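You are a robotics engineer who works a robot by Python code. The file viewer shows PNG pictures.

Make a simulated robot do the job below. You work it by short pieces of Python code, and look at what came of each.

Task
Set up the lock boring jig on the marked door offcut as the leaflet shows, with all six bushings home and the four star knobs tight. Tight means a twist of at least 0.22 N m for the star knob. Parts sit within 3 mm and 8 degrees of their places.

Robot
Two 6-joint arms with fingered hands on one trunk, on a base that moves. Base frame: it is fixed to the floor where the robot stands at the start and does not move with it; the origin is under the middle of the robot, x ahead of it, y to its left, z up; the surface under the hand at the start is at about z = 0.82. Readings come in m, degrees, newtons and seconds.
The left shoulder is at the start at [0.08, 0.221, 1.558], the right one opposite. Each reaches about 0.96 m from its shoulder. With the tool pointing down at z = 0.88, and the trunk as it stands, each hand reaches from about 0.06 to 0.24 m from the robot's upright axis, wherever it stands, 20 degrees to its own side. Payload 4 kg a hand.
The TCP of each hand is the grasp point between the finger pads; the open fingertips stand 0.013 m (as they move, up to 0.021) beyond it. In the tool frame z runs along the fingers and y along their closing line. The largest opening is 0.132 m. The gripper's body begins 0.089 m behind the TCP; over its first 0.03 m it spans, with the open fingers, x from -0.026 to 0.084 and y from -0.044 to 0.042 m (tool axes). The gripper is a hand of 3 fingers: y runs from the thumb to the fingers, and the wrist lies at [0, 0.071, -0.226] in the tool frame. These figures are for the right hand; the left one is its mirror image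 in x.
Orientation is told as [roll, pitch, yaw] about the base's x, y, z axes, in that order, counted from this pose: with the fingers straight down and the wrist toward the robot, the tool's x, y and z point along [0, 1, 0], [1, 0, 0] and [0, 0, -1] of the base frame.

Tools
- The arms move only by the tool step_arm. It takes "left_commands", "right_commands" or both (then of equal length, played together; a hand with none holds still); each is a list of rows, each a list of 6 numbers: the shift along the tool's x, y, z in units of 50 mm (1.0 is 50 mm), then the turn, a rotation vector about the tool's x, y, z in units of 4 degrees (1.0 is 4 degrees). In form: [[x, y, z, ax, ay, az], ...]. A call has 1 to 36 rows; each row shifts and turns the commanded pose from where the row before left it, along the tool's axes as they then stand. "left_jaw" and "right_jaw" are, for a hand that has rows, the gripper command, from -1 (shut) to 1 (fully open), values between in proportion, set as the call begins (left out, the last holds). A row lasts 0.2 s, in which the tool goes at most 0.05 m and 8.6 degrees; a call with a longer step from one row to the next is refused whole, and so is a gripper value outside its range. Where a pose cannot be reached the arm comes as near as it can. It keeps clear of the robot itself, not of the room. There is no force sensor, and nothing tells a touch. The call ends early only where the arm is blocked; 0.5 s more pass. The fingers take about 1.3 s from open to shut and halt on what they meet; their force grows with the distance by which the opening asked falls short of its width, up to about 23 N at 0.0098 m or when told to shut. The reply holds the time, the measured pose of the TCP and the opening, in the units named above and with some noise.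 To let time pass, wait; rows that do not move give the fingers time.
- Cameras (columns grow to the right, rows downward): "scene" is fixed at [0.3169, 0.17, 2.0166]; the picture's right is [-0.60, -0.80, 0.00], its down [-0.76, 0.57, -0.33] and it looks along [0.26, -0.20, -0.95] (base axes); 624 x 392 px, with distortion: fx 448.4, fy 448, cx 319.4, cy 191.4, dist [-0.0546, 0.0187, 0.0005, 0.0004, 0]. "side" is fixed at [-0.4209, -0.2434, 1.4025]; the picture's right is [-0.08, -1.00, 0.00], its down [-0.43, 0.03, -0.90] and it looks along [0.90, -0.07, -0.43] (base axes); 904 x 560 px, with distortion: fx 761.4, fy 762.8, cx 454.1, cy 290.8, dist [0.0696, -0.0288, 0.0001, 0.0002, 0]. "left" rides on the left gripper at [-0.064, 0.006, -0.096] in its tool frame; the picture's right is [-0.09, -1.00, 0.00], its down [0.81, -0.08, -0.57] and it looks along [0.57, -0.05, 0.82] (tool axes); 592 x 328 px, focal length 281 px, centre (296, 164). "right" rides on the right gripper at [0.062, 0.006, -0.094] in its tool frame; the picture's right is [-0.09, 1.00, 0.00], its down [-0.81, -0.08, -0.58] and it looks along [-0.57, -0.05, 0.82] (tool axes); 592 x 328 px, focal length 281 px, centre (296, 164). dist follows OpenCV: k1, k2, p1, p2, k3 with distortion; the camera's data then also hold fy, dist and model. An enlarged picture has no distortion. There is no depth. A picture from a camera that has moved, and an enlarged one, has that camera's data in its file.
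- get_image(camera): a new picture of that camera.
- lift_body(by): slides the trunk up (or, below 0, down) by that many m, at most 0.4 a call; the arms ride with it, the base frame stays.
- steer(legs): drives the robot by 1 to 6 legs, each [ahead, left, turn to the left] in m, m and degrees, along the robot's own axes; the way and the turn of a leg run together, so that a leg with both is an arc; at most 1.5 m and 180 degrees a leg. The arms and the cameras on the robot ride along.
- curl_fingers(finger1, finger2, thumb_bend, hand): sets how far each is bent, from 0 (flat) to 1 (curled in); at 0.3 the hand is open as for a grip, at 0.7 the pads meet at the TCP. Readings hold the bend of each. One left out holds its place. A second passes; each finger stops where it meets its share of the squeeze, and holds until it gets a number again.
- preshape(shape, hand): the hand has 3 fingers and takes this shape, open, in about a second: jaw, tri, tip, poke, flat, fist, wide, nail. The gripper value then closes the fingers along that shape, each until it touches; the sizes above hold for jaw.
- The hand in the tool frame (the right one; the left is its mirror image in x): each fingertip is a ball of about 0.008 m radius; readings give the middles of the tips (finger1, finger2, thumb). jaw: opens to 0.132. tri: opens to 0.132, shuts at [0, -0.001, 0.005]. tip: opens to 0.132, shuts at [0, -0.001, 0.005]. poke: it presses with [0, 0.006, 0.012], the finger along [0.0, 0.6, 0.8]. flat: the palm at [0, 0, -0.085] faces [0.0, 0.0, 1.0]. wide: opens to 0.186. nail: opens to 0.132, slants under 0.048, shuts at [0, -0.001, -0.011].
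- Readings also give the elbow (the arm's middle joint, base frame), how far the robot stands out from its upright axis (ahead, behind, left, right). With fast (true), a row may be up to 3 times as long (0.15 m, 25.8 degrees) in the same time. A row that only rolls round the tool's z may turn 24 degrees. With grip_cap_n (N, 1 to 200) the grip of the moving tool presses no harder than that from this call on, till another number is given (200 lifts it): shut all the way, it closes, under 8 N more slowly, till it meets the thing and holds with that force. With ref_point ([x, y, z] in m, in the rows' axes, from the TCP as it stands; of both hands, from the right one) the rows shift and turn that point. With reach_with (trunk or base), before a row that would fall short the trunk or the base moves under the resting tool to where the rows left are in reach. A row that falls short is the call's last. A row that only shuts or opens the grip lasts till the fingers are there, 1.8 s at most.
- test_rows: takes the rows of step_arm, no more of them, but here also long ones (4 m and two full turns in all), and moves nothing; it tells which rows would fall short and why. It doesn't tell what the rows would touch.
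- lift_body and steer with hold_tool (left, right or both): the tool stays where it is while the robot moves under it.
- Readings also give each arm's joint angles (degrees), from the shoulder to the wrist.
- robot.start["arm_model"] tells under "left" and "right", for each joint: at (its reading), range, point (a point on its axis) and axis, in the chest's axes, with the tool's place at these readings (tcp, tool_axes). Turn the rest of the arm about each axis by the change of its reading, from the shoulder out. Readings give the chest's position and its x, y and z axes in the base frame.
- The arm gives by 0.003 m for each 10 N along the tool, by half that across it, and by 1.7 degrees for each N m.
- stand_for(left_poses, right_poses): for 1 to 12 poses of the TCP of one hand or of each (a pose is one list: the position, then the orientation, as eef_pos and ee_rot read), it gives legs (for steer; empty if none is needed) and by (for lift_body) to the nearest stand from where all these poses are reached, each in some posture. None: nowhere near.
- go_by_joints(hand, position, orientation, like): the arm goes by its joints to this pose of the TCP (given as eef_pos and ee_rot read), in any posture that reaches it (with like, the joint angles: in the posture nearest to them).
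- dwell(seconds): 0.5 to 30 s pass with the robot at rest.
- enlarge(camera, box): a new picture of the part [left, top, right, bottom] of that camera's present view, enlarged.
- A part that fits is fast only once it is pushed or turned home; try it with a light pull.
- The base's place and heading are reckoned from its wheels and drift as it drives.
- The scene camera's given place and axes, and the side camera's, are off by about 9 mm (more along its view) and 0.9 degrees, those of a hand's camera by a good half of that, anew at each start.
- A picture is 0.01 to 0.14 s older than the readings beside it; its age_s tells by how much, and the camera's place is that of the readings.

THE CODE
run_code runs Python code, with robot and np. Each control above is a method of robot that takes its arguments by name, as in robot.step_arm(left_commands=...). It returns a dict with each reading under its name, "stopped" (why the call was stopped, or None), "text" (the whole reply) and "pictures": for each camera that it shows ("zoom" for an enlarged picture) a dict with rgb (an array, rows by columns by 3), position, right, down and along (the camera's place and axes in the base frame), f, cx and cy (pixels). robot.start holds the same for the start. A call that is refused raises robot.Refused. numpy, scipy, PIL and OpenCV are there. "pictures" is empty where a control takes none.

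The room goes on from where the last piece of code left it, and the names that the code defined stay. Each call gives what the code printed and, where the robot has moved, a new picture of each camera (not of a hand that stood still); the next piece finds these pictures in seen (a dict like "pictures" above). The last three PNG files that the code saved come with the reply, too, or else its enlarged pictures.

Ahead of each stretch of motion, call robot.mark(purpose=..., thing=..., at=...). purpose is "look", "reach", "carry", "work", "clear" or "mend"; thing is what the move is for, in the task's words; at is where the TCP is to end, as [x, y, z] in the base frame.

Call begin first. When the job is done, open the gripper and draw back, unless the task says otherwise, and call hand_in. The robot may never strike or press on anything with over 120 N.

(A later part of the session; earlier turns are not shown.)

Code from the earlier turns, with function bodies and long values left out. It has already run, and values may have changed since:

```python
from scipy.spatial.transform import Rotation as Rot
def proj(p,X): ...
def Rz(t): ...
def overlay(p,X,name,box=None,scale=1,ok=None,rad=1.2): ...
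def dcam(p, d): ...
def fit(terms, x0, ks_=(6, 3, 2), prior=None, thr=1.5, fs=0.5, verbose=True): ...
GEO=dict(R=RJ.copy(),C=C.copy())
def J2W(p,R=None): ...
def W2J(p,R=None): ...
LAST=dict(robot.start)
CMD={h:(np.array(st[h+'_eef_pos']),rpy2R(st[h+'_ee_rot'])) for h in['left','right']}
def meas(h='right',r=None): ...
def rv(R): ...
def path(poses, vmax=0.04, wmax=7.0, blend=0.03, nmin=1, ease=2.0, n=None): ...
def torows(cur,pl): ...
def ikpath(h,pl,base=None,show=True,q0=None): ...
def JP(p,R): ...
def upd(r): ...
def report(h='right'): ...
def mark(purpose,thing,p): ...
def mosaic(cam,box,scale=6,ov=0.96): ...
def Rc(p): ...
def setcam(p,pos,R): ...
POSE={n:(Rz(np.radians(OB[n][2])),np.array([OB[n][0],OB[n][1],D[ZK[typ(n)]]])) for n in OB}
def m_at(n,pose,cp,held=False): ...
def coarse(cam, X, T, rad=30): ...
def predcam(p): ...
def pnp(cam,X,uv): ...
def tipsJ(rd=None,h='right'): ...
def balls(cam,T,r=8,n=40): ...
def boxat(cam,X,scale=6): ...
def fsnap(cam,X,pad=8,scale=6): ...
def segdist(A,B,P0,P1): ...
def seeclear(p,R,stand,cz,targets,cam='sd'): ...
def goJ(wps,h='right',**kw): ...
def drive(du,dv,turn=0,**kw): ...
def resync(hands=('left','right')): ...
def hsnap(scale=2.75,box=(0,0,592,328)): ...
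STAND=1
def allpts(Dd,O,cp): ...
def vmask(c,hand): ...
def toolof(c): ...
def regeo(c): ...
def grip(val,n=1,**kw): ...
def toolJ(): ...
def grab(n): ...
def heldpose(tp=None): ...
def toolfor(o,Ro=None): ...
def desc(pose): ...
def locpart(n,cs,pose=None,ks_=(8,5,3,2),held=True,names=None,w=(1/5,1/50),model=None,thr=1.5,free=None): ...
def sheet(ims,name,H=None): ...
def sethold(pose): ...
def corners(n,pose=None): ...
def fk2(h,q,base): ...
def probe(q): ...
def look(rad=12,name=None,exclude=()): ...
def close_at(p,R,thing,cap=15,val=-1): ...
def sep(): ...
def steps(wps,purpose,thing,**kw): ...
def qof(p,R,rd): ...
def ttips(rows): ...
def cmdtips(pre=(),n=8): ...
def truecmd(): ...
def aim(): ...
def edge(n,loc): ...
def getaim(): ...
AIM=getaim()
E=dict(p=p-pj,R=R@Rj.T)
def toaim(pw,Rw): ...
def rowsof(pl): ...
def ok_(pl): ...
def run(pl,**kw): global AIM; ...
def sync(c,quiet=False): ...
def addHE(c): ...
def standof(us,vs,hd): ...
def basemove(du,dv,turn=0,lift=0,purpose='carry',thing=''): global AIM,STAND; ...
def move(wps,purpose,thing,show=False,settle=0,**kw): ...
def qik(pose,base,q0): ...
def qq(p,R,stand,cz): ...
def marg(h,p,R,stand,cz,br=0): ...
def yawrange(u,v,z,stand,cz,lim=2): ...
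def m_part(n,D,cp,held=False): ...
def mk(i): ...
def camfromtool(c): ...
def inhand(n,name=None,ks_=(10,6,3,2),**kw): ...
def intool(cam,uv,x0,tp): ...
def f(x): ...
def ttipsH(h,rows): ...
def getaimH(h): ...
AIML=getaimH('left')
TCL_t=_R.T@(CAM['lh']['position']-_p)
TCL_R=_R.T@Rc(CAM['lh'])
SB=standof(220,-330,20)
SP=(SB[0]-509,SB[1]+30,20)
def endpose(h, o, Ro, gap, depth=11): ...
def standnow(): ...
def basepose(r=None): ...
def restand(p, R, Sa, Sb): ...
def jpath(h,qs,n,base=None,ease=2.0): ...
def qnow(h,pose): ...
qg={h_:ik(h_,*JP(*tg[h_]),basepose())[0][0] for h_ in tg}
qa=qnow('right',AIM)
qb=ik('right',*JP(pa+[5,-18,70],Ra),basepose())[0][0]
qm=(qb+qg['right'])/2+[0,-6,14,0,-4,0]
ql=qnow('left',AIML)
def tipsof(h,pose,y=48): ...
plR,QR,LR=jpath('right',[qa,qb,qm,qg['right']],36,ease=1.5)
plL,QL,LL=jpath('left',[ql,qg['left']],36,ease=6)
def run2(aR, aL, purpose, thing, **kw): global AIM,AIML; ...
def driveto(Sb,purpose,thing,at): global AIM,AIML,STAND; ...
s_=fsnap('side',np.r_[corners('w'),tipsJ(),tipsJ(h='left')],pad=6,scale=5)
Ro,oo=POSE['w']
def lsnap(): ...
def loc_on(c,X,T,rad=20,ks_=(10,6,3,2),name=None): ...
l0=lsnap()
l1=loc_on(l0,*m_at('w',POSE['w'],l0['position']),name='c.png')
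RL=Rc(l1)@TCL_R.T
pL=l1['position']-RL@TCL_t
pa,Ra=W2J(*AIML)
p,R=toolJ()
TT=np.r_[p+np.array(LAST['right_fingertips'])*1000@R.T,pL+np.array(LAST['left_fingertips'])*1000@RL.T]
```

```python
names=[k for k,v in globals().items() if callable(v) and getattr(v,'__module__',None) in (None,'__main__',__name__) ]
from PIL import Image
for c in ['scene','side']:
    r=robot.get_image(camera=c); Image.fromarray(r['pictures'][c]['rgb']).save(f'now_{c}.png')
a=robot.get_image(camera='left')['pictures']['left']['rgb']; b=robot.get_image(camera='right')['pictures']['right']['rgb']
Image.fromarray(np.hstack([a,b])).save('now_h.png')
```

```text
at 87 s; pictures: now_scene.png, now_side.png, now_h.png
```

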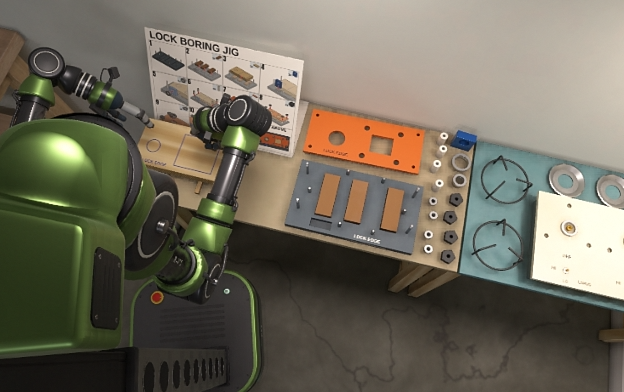

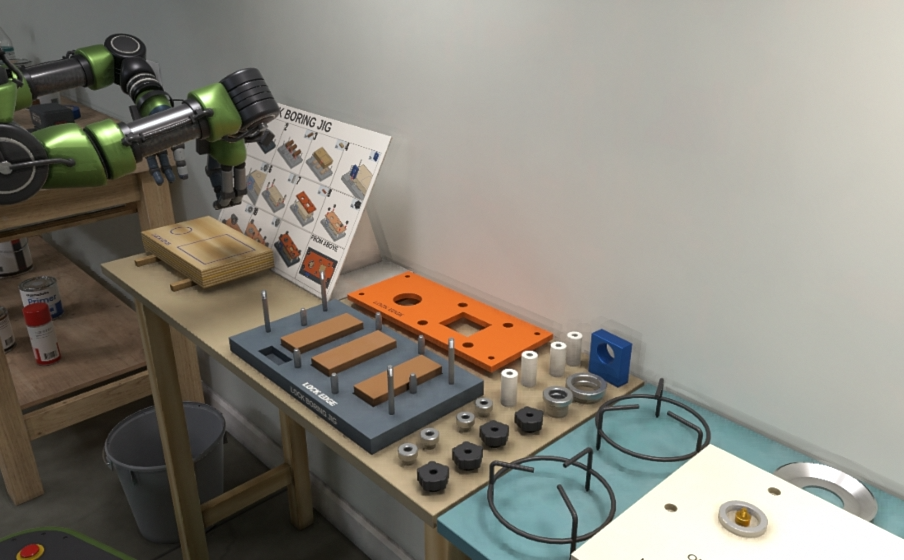

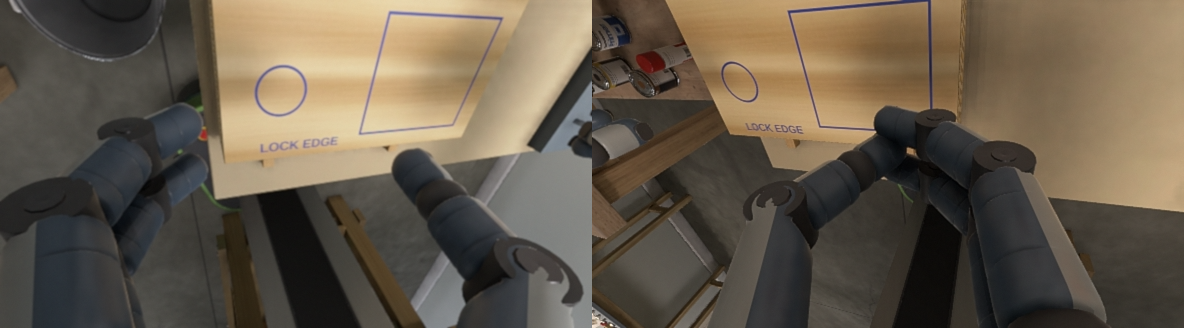

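```python
# put the drift found by both hand cameras into GEO
pr,Rr_=W2J(*AIM); pl_,Rl_=W2J(*AIML)
vis_r=(pr+E['p'],E['R']@Rr_); EL0=dict(p=np.array([-2.5,1.1,0.9]),R=Rot.from_rotvec(np.radians([-0.25,-0.12,0.74])).as_matrix()); vis_l=(pl_+EL0['p'],EL0['R']@Rl_)
print(vis_r[0],vis_l[0])
GEO_old={k:v.copy() for k,v in GEO.items()}
GEO['R']=GEO['R']@Rz(np.radians(-0.5))
mid_w=(AIM[0]+AIML[0])/2; mid_v=(vis_r[0]+vis_l[0])/2
Cn=mid_w-GEO['R']@mid_v/1000; GEO['C']=np.array([Cn[0],Cn[1],GEO['C'][2]])
pr,Rr_=W2J(*AIM); pl_,Rl_=W2J(*AIML)
E['p']=vis_r[0]-pr; E['R']=vis_r[1]@Rr_.T; EL=dict(p=vis_l[0]-pl_,R=vis_l[1]@Rl_.T); CMD['right']=JP(*vis_r)
print('E',E['p'],np.degrees(rv(E['R'])),'EL',EL['p'],np.degrees(rv(EL['R'])))
def aimof(h,p,R):
    e=E if h=='right' else EL; return JP(p-e['p'],e['R'].T@R)
def two(wR,wL,n,**kw):
    aR=path([AIM]+[aimof('right',*a) for a in wR],n=n,**kw); aL=path([AIML]+[aimof('left',*a) for a in wL],n=n,**kw); return aR,aL
Ro,oo=POSE['w']
tR,tL=endpose('right',oo,Ro,17),endpose('left',oo,Ro,17); print(tR[0],tL[0])
aR,aL=two([tR],[tL],6)
ikpath('right',aR); ikpath('left',aL)
print(tipsof('right',aR[-1]).round(1)); print(tipsof('left',aL[-1]).round(1))
print(LAST['left_fingertips'],LAST['right_fingertips'])
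```

```text
[-403.7721   33.0032  128.9903] [-610.0935   41.936   129.6782]
E [ 0.038 -0.744 -0.266] [0.0166 0.0797 0.2241] EL [-0.038  0.744  0.9  ] [-0.2495 -0.1211  0.24  ]
[-410.4279   36.8444   34.042 ] [-607.7531   38.6801   33.8583]
right 6 rows; q min [ 22.  -7.  91.  58. -97.  85.] max [ 23.  -6. 108.  59. -89.  98.] step 4.0 unreach 0
left 6 rows; q min [-15.  17.  60.  58. -98.  78.] max [-14.  19.  78.  58. -89.  91.] step 5.0 unreach 0
[[-366.8   49.    12.9]
 [-367.1   25.    12.9]
 [-458.3   38.2   42.4]
 [-378.7  121.2  129.5]
 [-274.5   35.8  227.9]]
[[-651.4   26.6   11.5]
 [-651.1   50.6   11.6]
 [-559.9   37.3   41.1]
 [-637.4  121.9  128.5]
 [-743.9   38.9  226.4]]
[[-0.0113, 0.0487, 0.0059], [0.0125, 0.0479, 0.0054], [0.0006, -0.0498, 0.005]] [[0.0122, 0.0024, 0.0043], [-0.0121, 0.002, 0.0025], [0.0002, -0.0009, 0.0003]]
at 87 s; pictures: none, as the robot has not moved
```

```python
r=run2(aR,aL,'reach','door offcut',right_jaw=2*80/186-1)
cR=hsnap(); cL=lsnap()
Image.fromarray(np.vstack([cR['rgb'],cL['rgb']])).resize((1221,1353)).save('h2.png')
s=fsnap('side',corners('w'),pad=60,scale=4); Image.fromarray(s['rgb']).save('s.png')
print(tipsJ(None,'right').round(1),tipsJ(None,'left').round(1))
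```

```text
t=89.0 right jig [-408.5   36.8   34.1] err(jig mm) [ 1.9 -0.   0. ] rot err [-0.1  -0.05 -0.4 ] w 0.0803 tips [[11.4, 48.5, 5.3], [-11.7, 48.0, 5.8], [-0.5, -49.6, 3.8]] q [ 22.1  -6.3  91.9  57.8 -89.5  85.1] chest 1.5108 stopped None
t=89.0 left jig [-605.8   37.7   33.9] err(jig mm) [ 2.  -0.2  0.9] rot err [-0.25  0.03 -0.19] w 0.082 tips [[-11.3, 48.7, 5.9], [12.5, 47.9, 5.4], [0.6, -49.8, 5.0]] q [-14.8  18.4  61.5  57.6 -88.8  78.6] chest 1.5108 stopped None
[[-363.8   47.4   14.1]
 [-364.8   24.4   13.8]
 [-456.9   37.1   45.7]] [[-650.1   49.7   13.3]
 [-649.9   25.9   14. ]
 [-556.8   36.3   44.4]]
at 89 s; pictures: scene, right, left, side, h2.png, s.png
```

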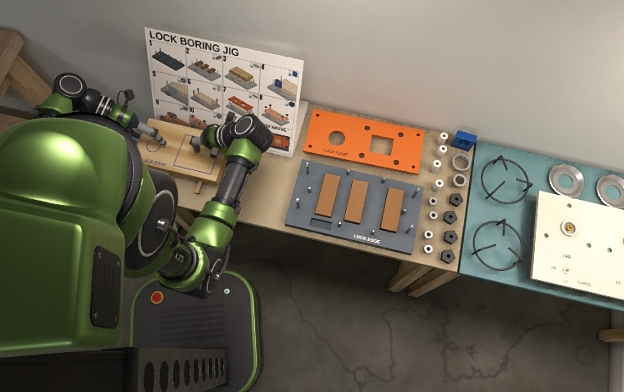

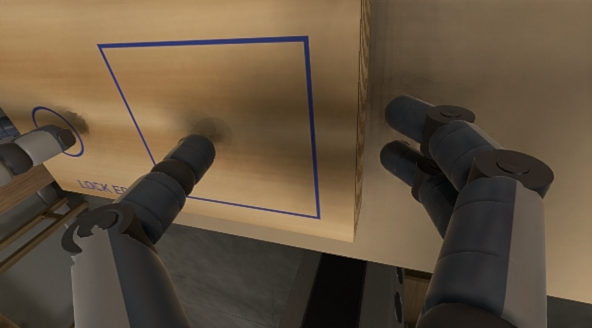

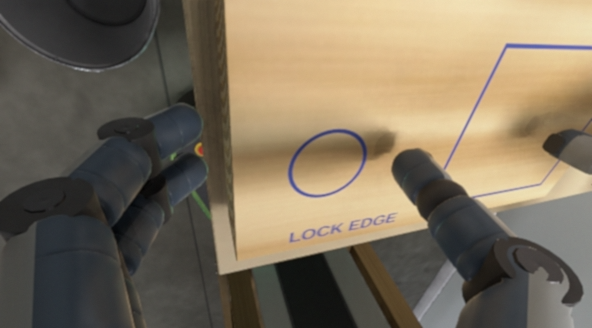

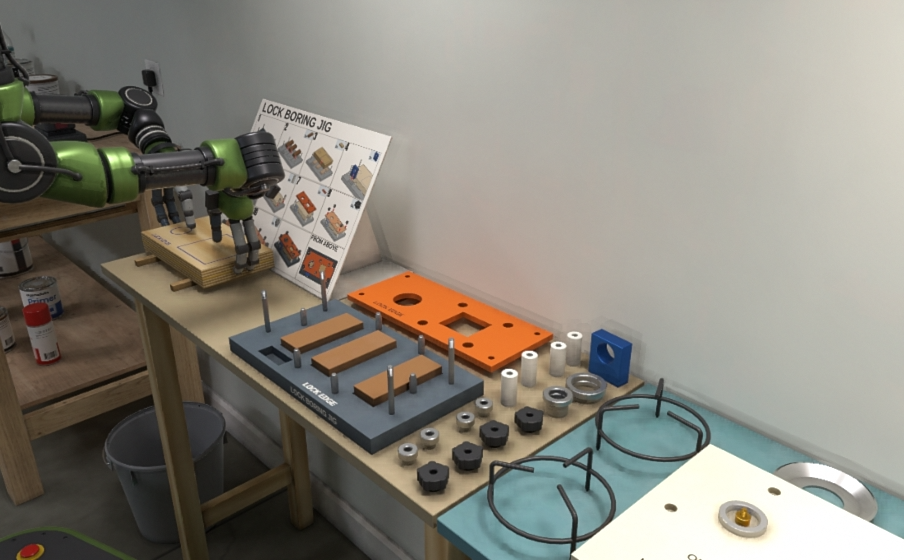

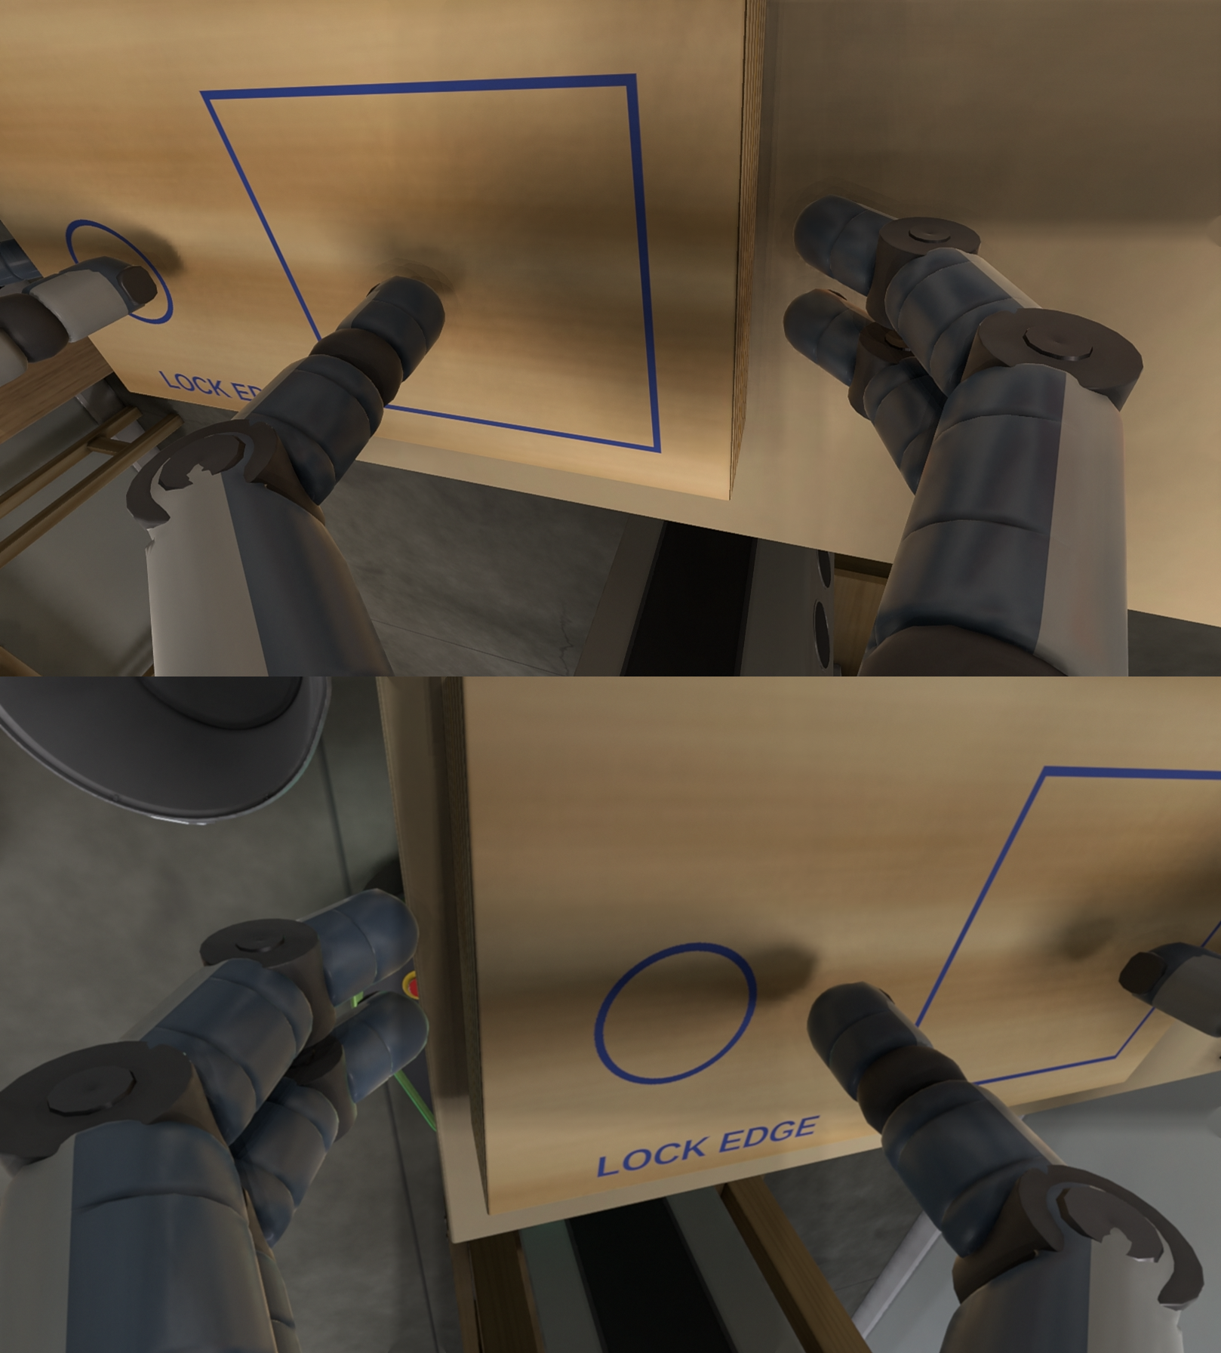

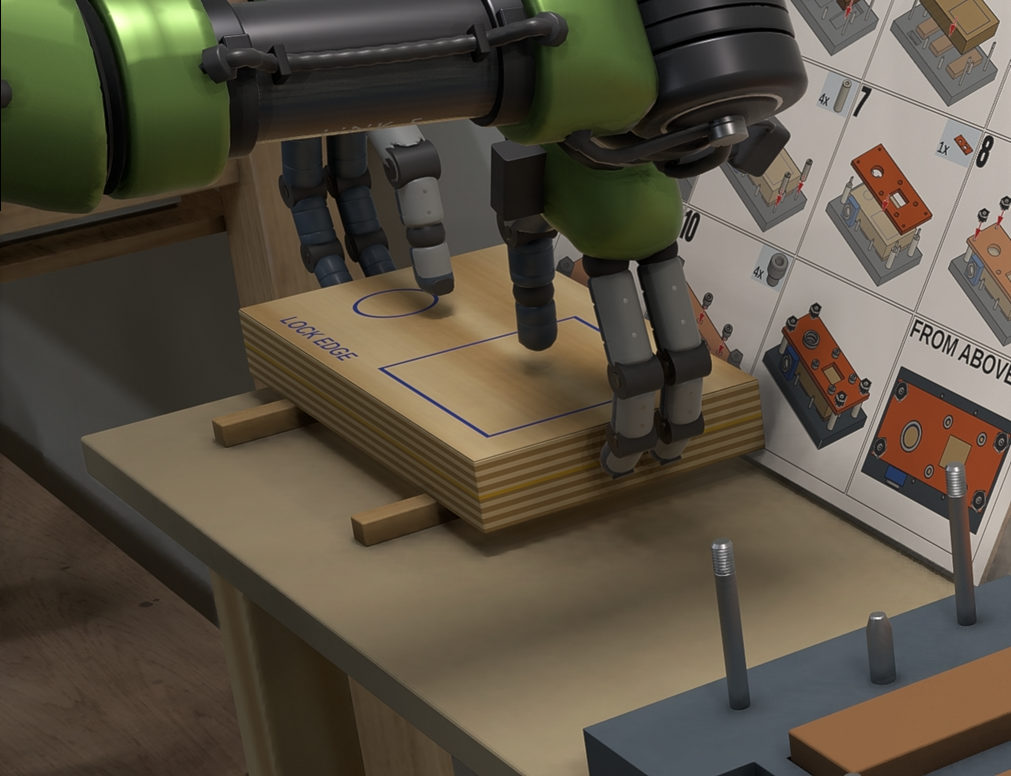

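```python
def locw(c,pose,name=None,rad=14):
    X,T=m_at('w',pose,c['position']); return loc_on(c,X,T,rad=rad,name=name)
c1_=locw(cR,POSE['w'],'a.png'); c2_=locw(cL,POSE['w'],'b.png')
pR,RR=toolof(c1_); RL=Rc(c2_)@TCL_R.T; pL=c2_['position']-RL@TCL_t
for h,p,R,A in [('right',pR,RR,AIM),('left',pL,RL,AIML)]:
    pa,Ra=W2J(*A); t=p+np.array(LAST[h+'_fingertips'])*1000@R.T
    print(h,p.round(1),'minus aim',(p-pa).round(1),np.degrees(rv(R@Ra.T)).round(2),'tips in offcut frame',((t-oo)@Ro).round(1).tolist())
```

```text
n 236 inl 176
n 204 inl 138
right [-409.5   36.4   32.9] minus aim [ 1.  -1.1 -1.4] [-0.11  0.13  0.05] tips in offcut frame [[144.1, 10.8, -10.3], [143.4, -12.3, -10.6], [51.3, -0.7, 21.6]]
left [-606.1   39.6   34. ] minus aim [1.6 1.7 1.1] [-0.64  0.04  0.  ] tips in offcut frame [[-141.5, 12.3, -9.5], [-141.0, -11.5, -8.6], [-48.1, 0.2, 21.6]]
at 89 s; pictures: a.png, b.png
```

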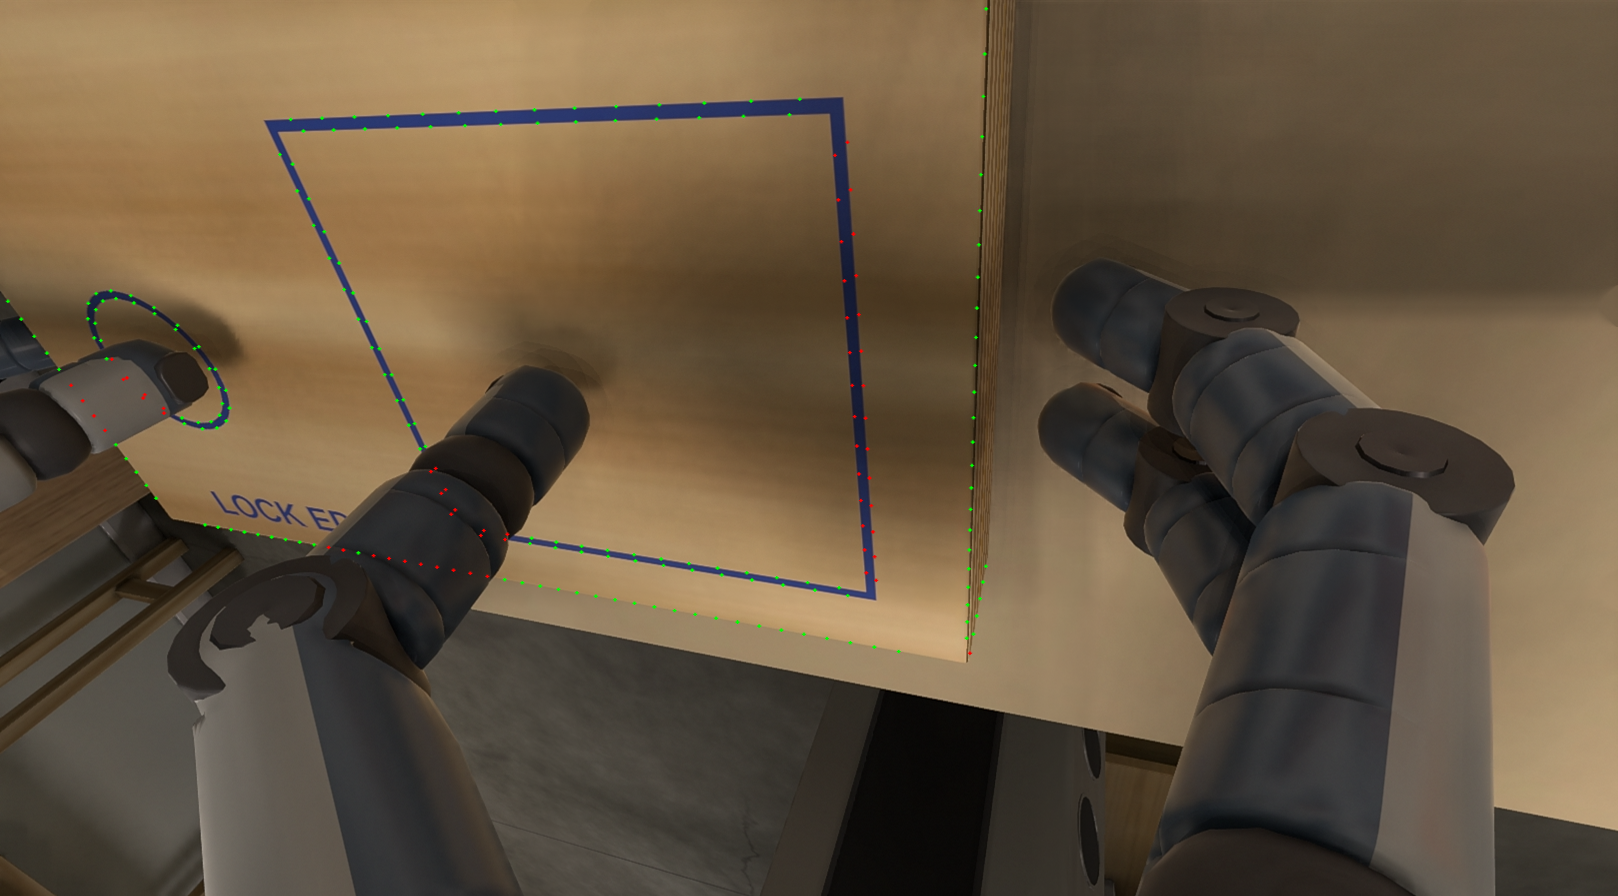

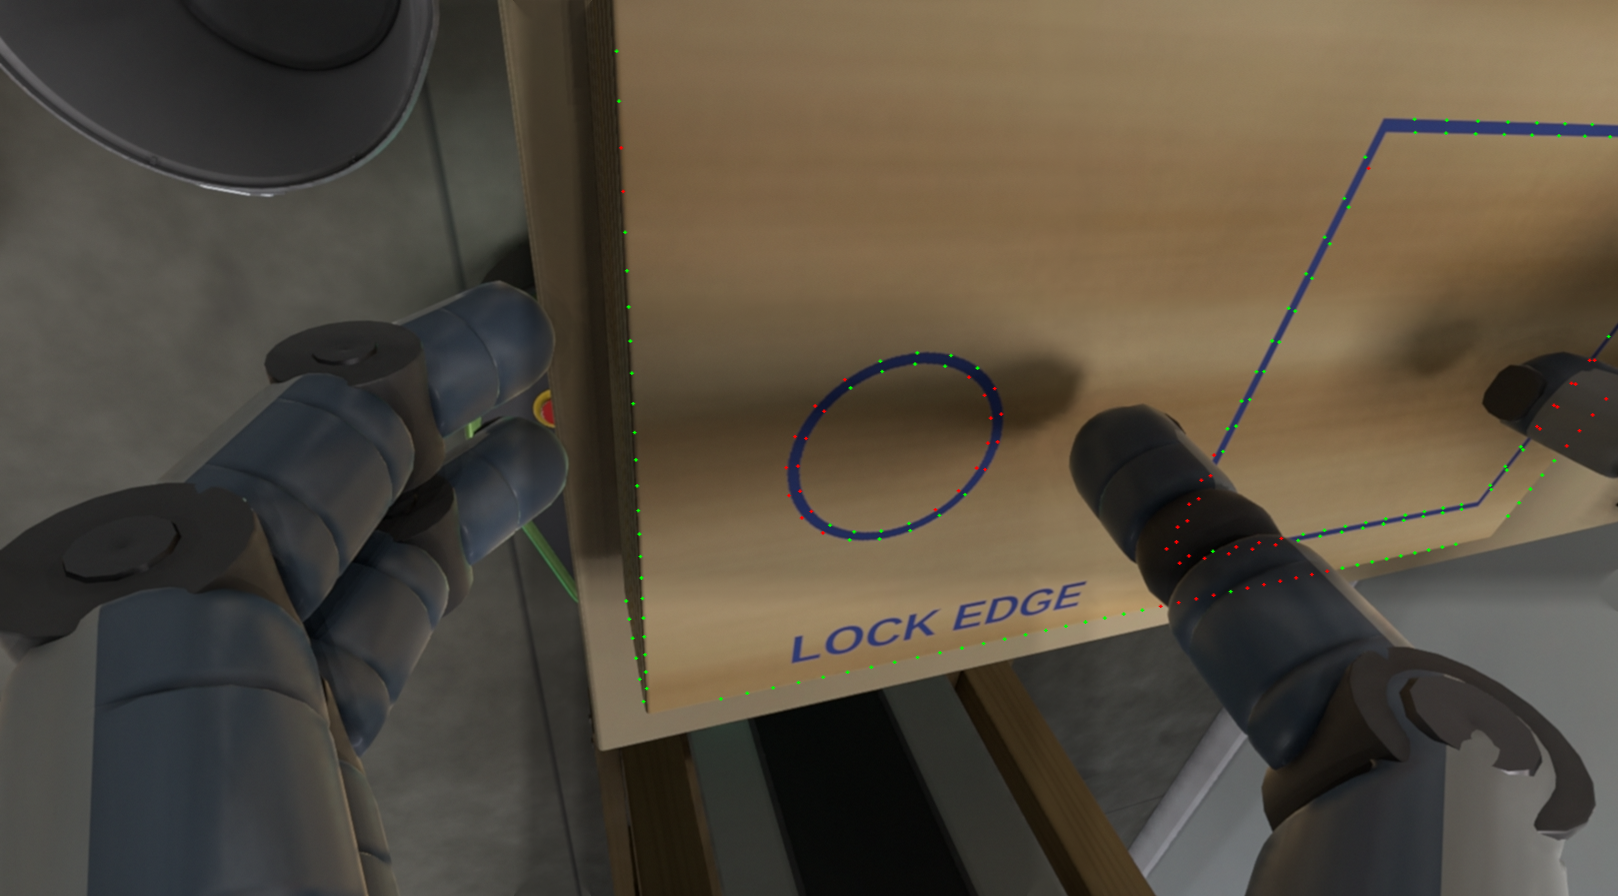

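```python
def shift2(dR,dL,n,ease=1.5,settle=0):
    aR=path([AIM,(AIM[0]+GEO['R']@np.array(dR,float)/1000,AIM[1])],n=n,ease=ease); aL=path([AIML,(AIML[0]+GEO['R']@np.array(dL,float)/1000,AIML[1])],n=n,ease=ease)
    return aR+[aR[-1]]*settle,aL+[aL[-1]]*settle
aR,aL=shift2(Ro@[-20.7,0.5,-1.2],Ro@[18.2,-0.4,-2.5],4,settle=1)
r=run2(aR,aL,'reach','door offcut')
def both(pose,name=True,rad=14):
    cR=hsnap(); cL=lsnap(); c1_=locw(cR,pose,'a.png' if name else None,rad); c2_=locw(cL,pose,'b.png' if name else None,rad)
    pR,RR=toolof(c1_); RL=Rc(c2_)@TCL_R.T; pL=c2_['position']-RL@TCL_t; out={}
    for h,p,R,A in [('right',pR,RR,AIM),('left',pL,RL,AIML)]:
        pa,Ra=W2J(*A); t=p+np.array(LAST[h+'_fingertips'])*1000@R.T; out[h]=(p,R)
        print(h,p.round(1),'minus aim',(p-pa).round(1),np.degrees(rv(R@Ra.T)).round(2),'tips in offcut frame',((t-pose[1])@pose[0]).round(1).tolist())
    return out,cR,cL
T2,cR,cL=both(POSE['w'])
```

```text
t=90.6 right jig [-427.9   38.8   34. ] err(jig mm) [3.2 1.3 1.1] rot err [-0.11 -0.65 -0.5 ] w 0.0849 tips [[12.3, 53.7, 4.0], [-12.3, 54.4, 5.4], [-0.5, -49.6, 3.8]] q [ 18.4  -6.1  92.   57.4 -86.4  87.3] chest 1.5115 stopped None
t=90.6 left jig [-591.9   37.7   30.4] err(jig mm) [-2.4  0.3 -0.1] rot err [-0.34  0.53 -0.02] w 0.0839 tips [[-11.8, 52.1, 5.3], [12.3, 52.6, 4.9], [0.6, -49.8, 5.0]] q [-16.8  18.2  61.6  57.4 -86.9  79.7] chest 1.5115 stopped None
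n 236 inl 164
n 201 inl 132
right [-427.9   37.7   32.8] minus aim [ 3.2 -0.6 -0.3] [ 0.07 -0.54 -0.01] tips in offcut frame [[131.2, 12.8, -10.1], [131.4, -11.8, -11.7], [32.7, 0.4, 20.9]]
left [-590.6   39.1   32. ] minus aim [-1.1  1.7  1.5] [-0.46  0.48  0.19] tips in offcut frame [[-129.6, 12.3, -11.6], [-130.2, -11.8, -11.3], [-32.5, -0.0, 19.2]]
at 91 s; pictures: scene, right, left, side, a.png, b.png
```

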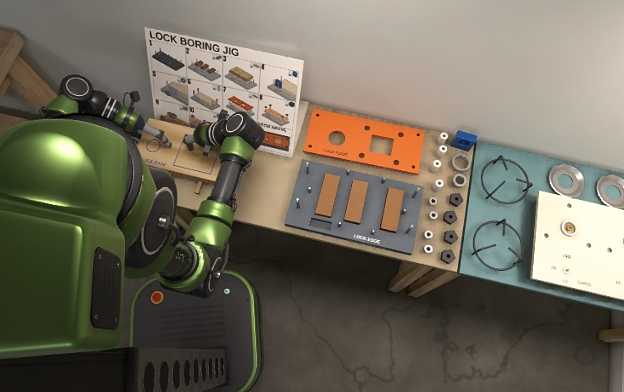

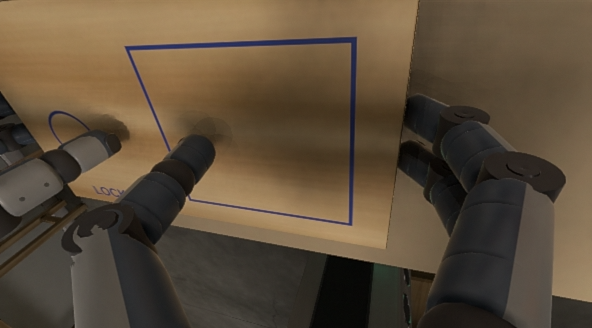

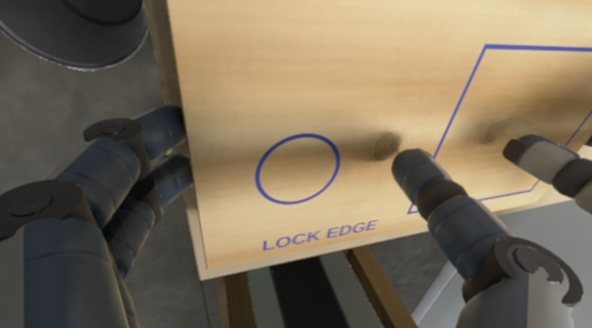

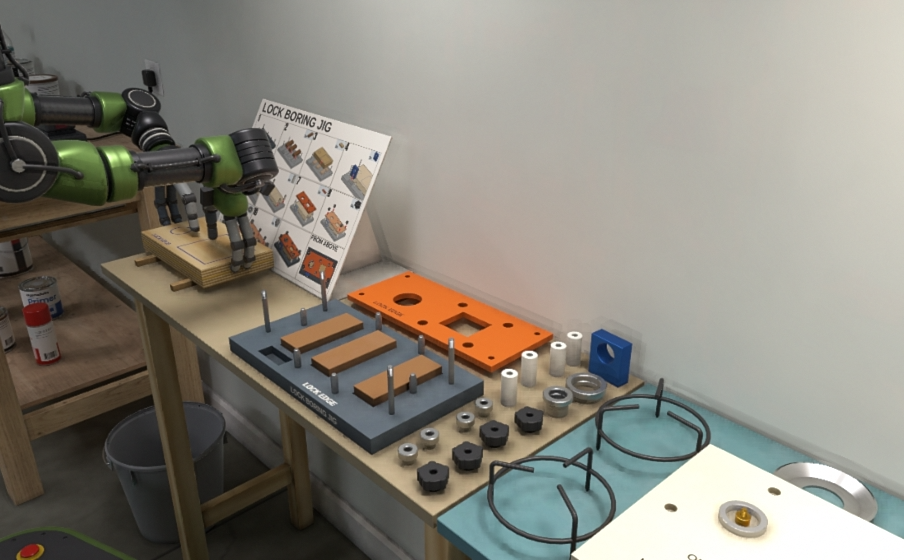

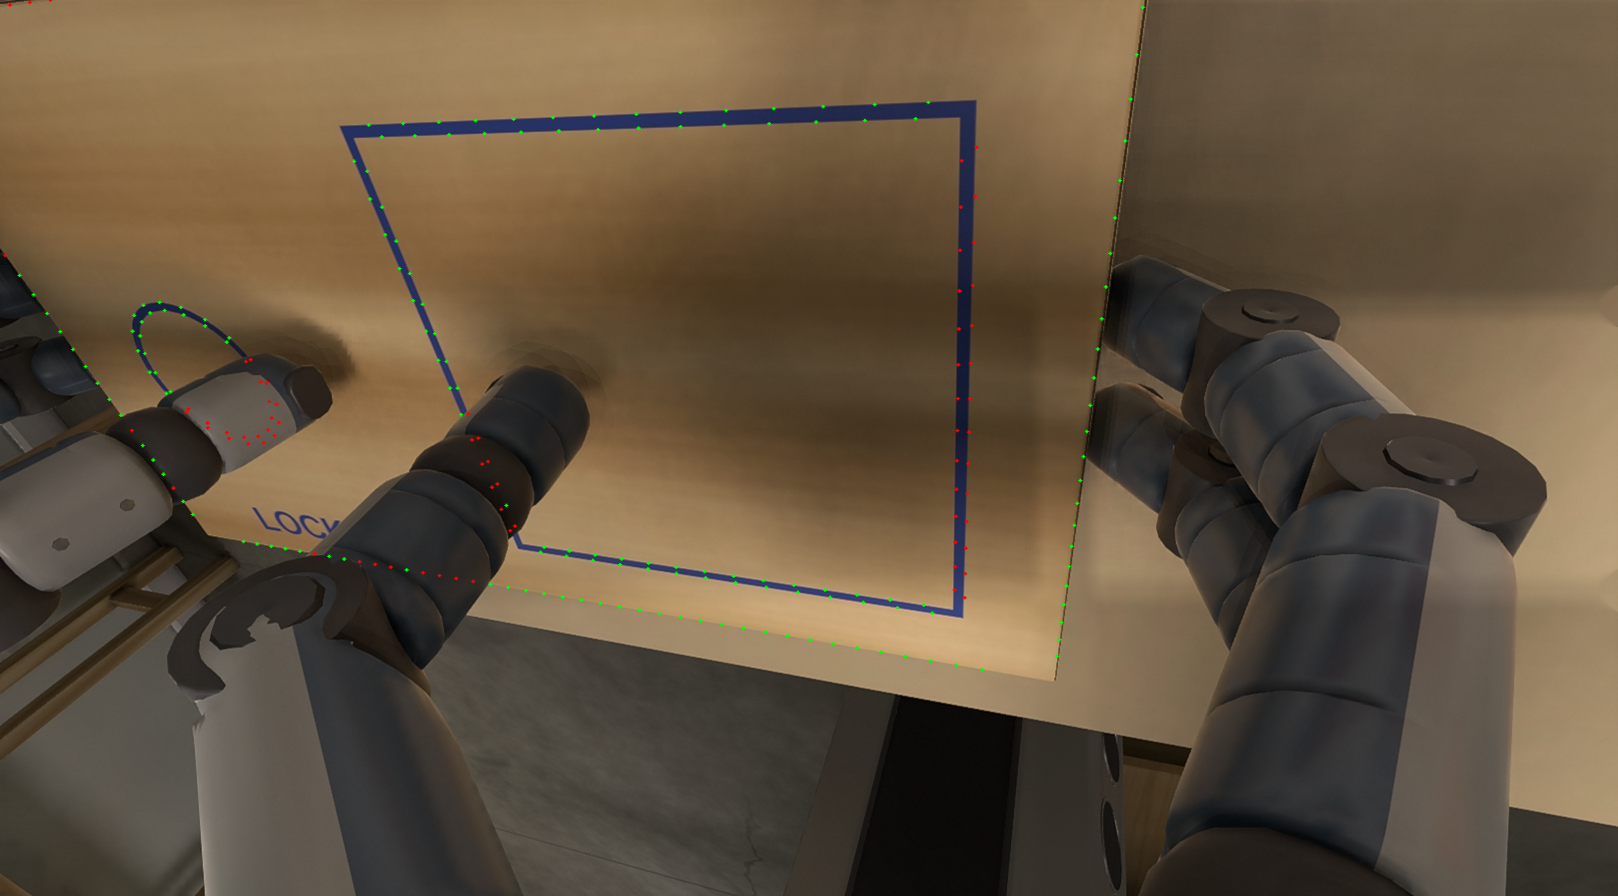

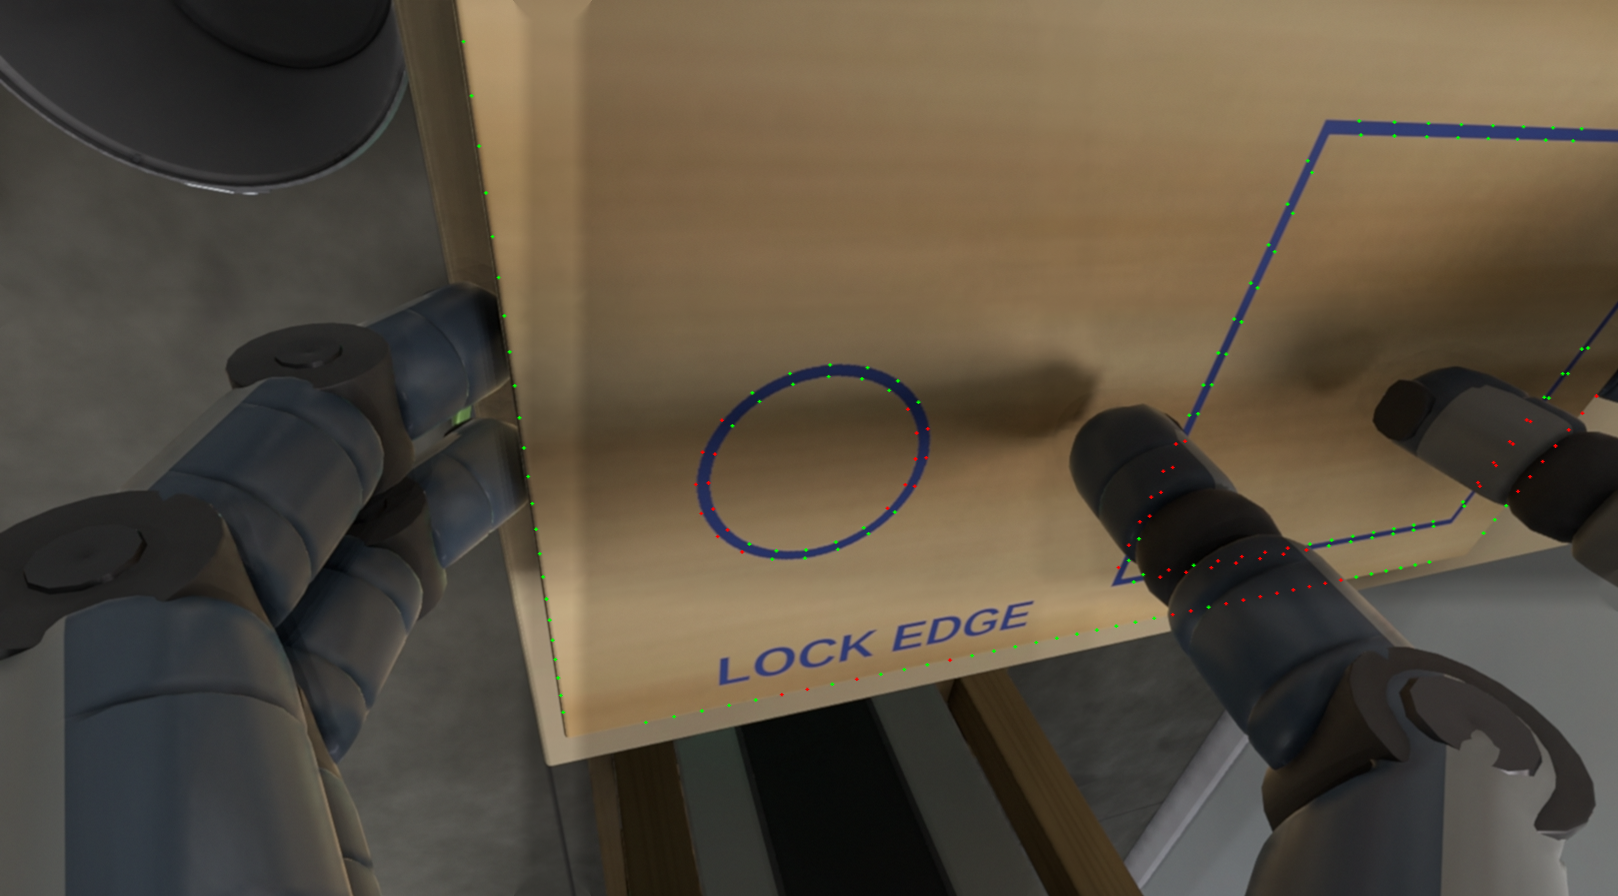

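```python
aR,aL=shift2([-0.5,-3,12],[0.5,-3,12],4,ease=2)
r=run2(aR,aL,'carry','door offcut')
pw=(Ro,oo+[0,-3,9])
T2,cR,cL=both(pw,name=False)
s=fsnap('side',corners('w',pw),pad=40,scale=5); pw2=locpart('w',[s],pw,ks_=(14,8,4,2),names='s.png')
```

```text
t=92.1 right jig [-427.2   37.1   44.4] err(jig mm) [ 4.4  2.6 -0.5] rot err [-0.11 -0.65 -0.5 ] w 0.0816 tips [[11.4, 49.3, 5.0], [-11.3, 48.3, 4.7], [-0.5, -49.6, 3.8]] q [ 18.6  -6.9  94.6  57.2 -87.5  88.7] chest 1.5119 stopped None
t=92.1 left jig [-594.    35.4   41. ] err(jig mm) [-5.   1.  -1.5] rot err [-0.44  0.64  0.05] w 0.0847 tips [[-11.8, 52.1, 5.3], [12.3, 52.6, 4.9], [0.6, -49.8, 5.0]] q [-16.5  16.9  65.5  57.1 -88.4  81.8] chest 1.5119 stopped None
n 242 inl 162
n 202 inl 90
right [-423.9   34.9   41.2] minus aim [ 7.8 -0.4 -3.9] [-0.38 -0.35 -0.29] tips in offcut frame [[130.8, 11.8, -10.6], [129.7, -10.9, -9.8], [36.7, 0.9, 20.5]]
left [-593.1   35.4   41.3] minus aim [-4.1  1.  -1.2] [-0.49  0.56  0.51] tips in offcut frame [[-132.2, 11.3, -11.3], [-132.7, -12.8, -10.9], [-35.0, -0.5, 19.4]]
w at [-514.13   35.81   32.69] tilt/yaw(deg about u,v,z) [ 0.33 -0.29 -0.28] ['123/143 med 0.13'] sd [1.   0.43 0.41 0.71 0.48 0.74]
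at 92 s; pictures: scene, right, left, side, s.png
```

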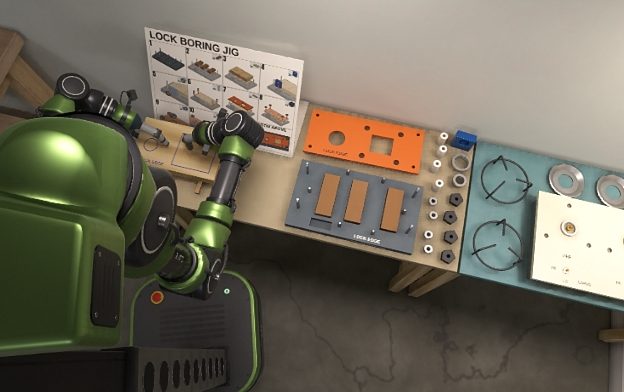

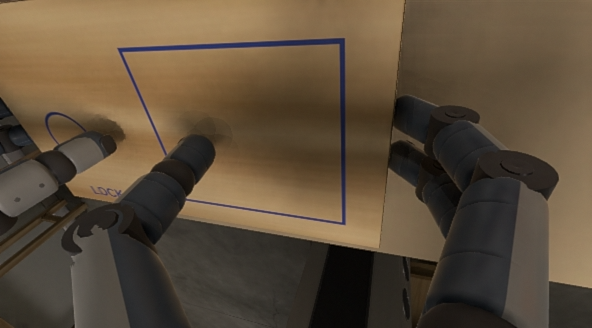

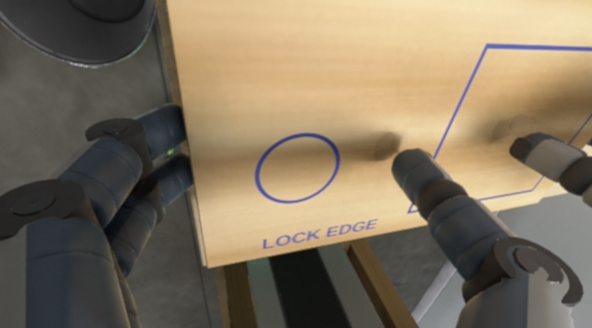

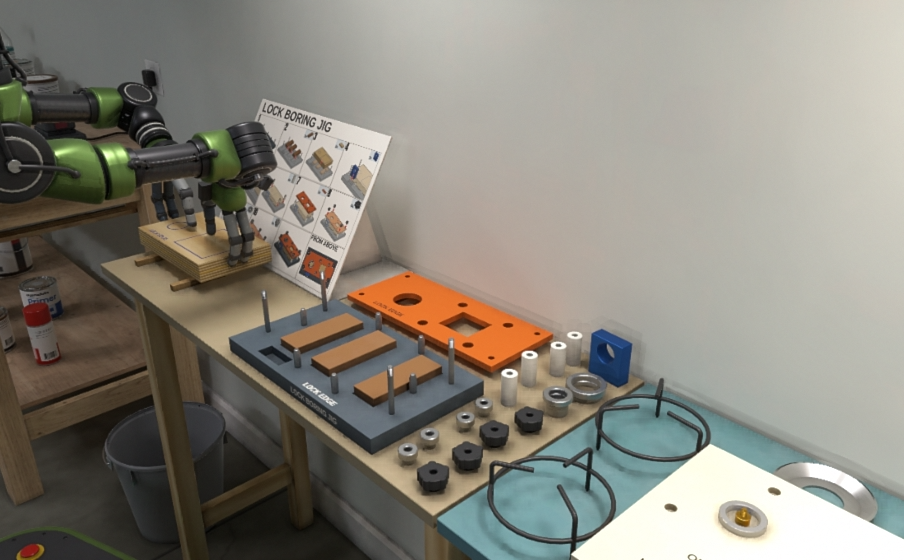

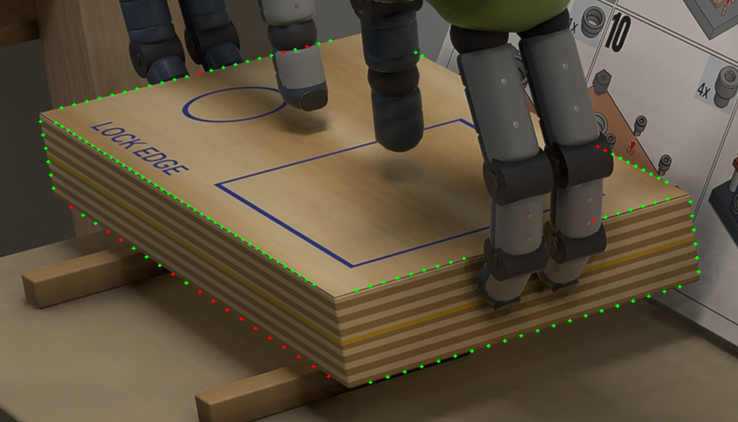

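```python
aR,aL=shift2([0,-4,88],[0,-4,88],7,ease=2.5)
r=run2(aR,aL,'carry','door offcut')
pw=(pw2[0],pw2[1]+[0,-4,88])
s=fsnap('side',corners('w',pw),pad=40,scale=5); pw2=locpart('w',[s],pw,ks_=(14,8,4,2),names='s.png')
T2,cR,cL=both(pw2,name=False)
print(standnow(),SB,LAST['stands out'])
```

```text
t=94.2 right jig [-426.3   31.9  131.1] err(jig mm) [ 5.3  1.4 -1.8] rot err [-0.31 -1.04 -0.54] w 0.0807 tips [[11.4, 49.3, 5.0], [-11.3, 48.3, 4.7], [-0.5, -49.6, 3.8]] q [ 18.6  -8.1 110.2  57.3 -95.5 101. ] chest 1.5119 stopped None
t=94.2 left jig [-595.6   29.5  130.7] err(jig mm) [-6.6 -0.8  0.2] rot err [-0.24  1.13  0.01] w 0.0816 tips [[-12.2, 47.2, 4.4], [11.5, 48.3, 4.5], [0.6, -49.8, 5.0]] q [-16.4  14.4  83.9  57.5 -97.2  95.2] chest 1.5119 stopped None
w at [-514.23   31.27  121.06] tilt/yaw(deg about u,v,z) [-0.18  0.35 -0.44] ['120/142 med 0.22'] sd [1.1  0.46 0.37 0.65 0.43 0.77]
n 238 inl 158
n 203 inl 138
right [-428.9   31.3  128.8] minus aim [ 2.7 -0.  -4.3] [-0.15 -0.83 -0.05] tips in offcut frame [[131.1, 11.7, -10.6], [130.1, -10.9, -10.1], [36.6, 0.4, 18.9]]
left [-598.6   32.4  130.3] minus aim [-9.6  2.  -0.2] [-0.51  0.97  0.39] tips in offcut frame [[-128.2, 12.6, -9.6], [-129.2, -11.1, -10.0], [-35.4, -0.1, 18.7]]
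(np.float64(-473.42606790625285), np.float64(-445.8526064928033), np.float64(18.935090889527068)) (np.float64(38.42406774206276), np.float64(-477.2849986409376), 20) [0.595, 0.29, 0.309, 0.388]
at 94 s; pictures: scene, right, left, side, s.png
```

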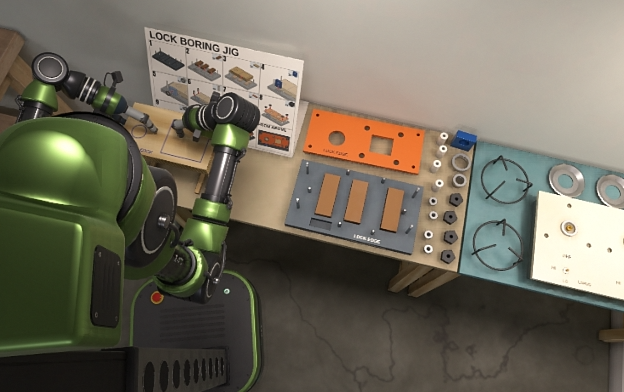

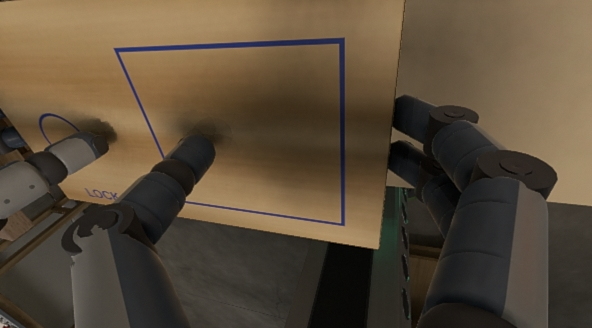

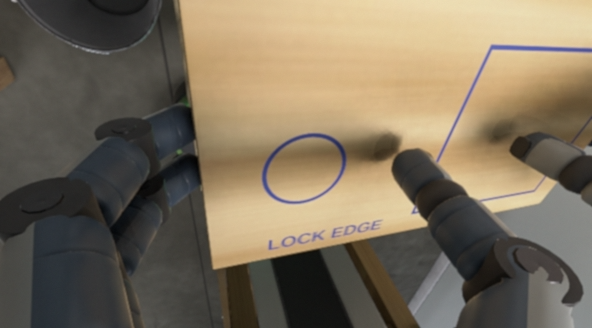

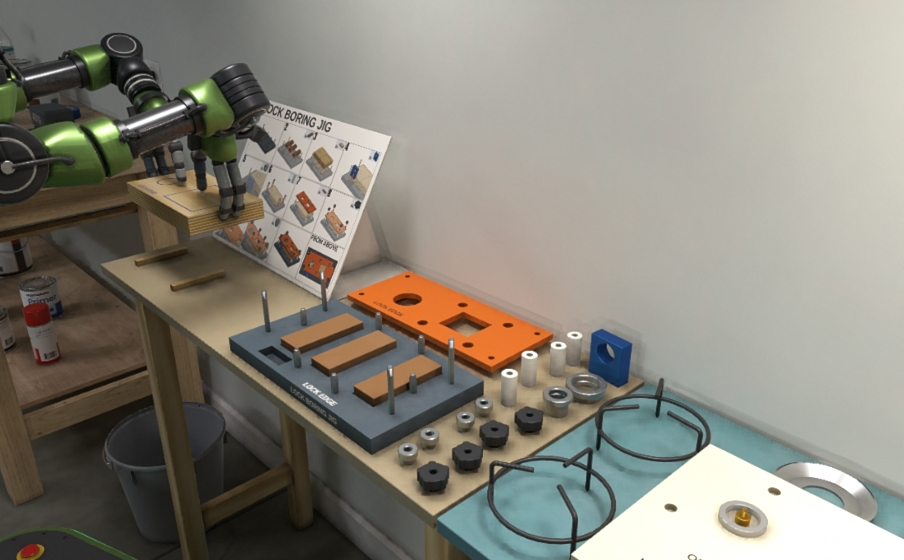

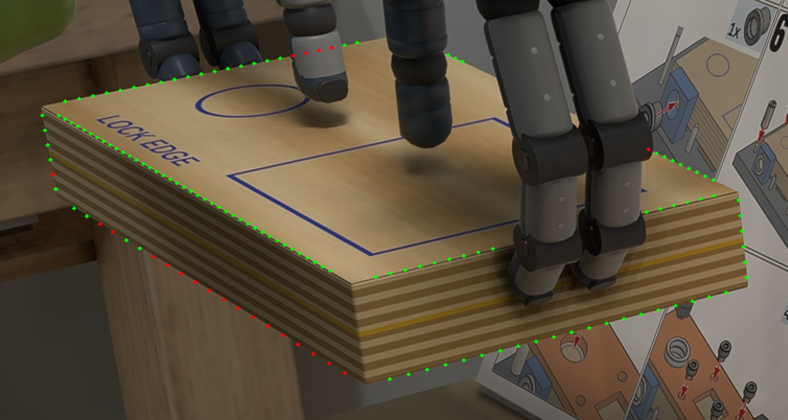

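```python
Sa=standnow(); dth=0.4
c_=Rz(np.radians(dth))@np.array([Sa[0]-pw2[1][0],Sa[1]-pw2[1][1],0])+[0,7.4,0]
Sb=(c_[0],c_[1],Sa[2]+dth); print(Sb)
pR0=W2J(*AIM)[0]
driveto(Sb,'carry','door offcut',pR0+[514,-24,0])
Sn=standnow(); o_,R_=restand(pw2[1],pw2[0],Sa,Sn); pw3=(R_,o_); print(desc(pw3))
s=fsnap('side',np.vstack([corners('w',pw3),[[175,-97,0],[-175,-97,0],[175,97,0]]]),pad=30,scale=4); Image.fromarray(s['rgb']).save('s.png')
```

```text
(np.float64(44.13290451740298), np.float64(-469.42648991855566), np.float64(19.335090889527066))
leg [-0.1919 -0.4812] 0.3999999999999986 stopped None stand [  50.6 -474.    18.9] wanted [  44.1 -469.4   19.3]
t=111.8 right jig [ 99.2   2.1 131.7] err(jig mm) [ 5.8  0.9 -0.8] rot err [-0.31 -1.15 -0.53] w 0.0805 tips [[12.2, 48.7, 5.4], [-11.8, 48.1, 4.6], [-0.5, -49.6, 3.8]] q [ 18.6  -8.  110.2  57.3 -95.5 101. ] chest 1.5116 stopped None
t=111.8 left jig [-73.    1.7 131.1] err(jig mm) [-7.8  0.6 -0.3] rot err [-0.33  1.12  0.02] w 0.0812 tips [[-12.2, 47.2, 4.4], [11.5, 48.3, 4.5], [0.6, -49.8, 5.0]] q [-16.3  14.5  83.9  57.4 -97.2  95.2] chest 1.5116 stopped None
at [ 10.07   3.14 121.06] tilt/yaw(deg about u,v,z) [-0.18  0.35 -0.48]
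at 112 s; pictures: scene, right, left, side, s.png
```

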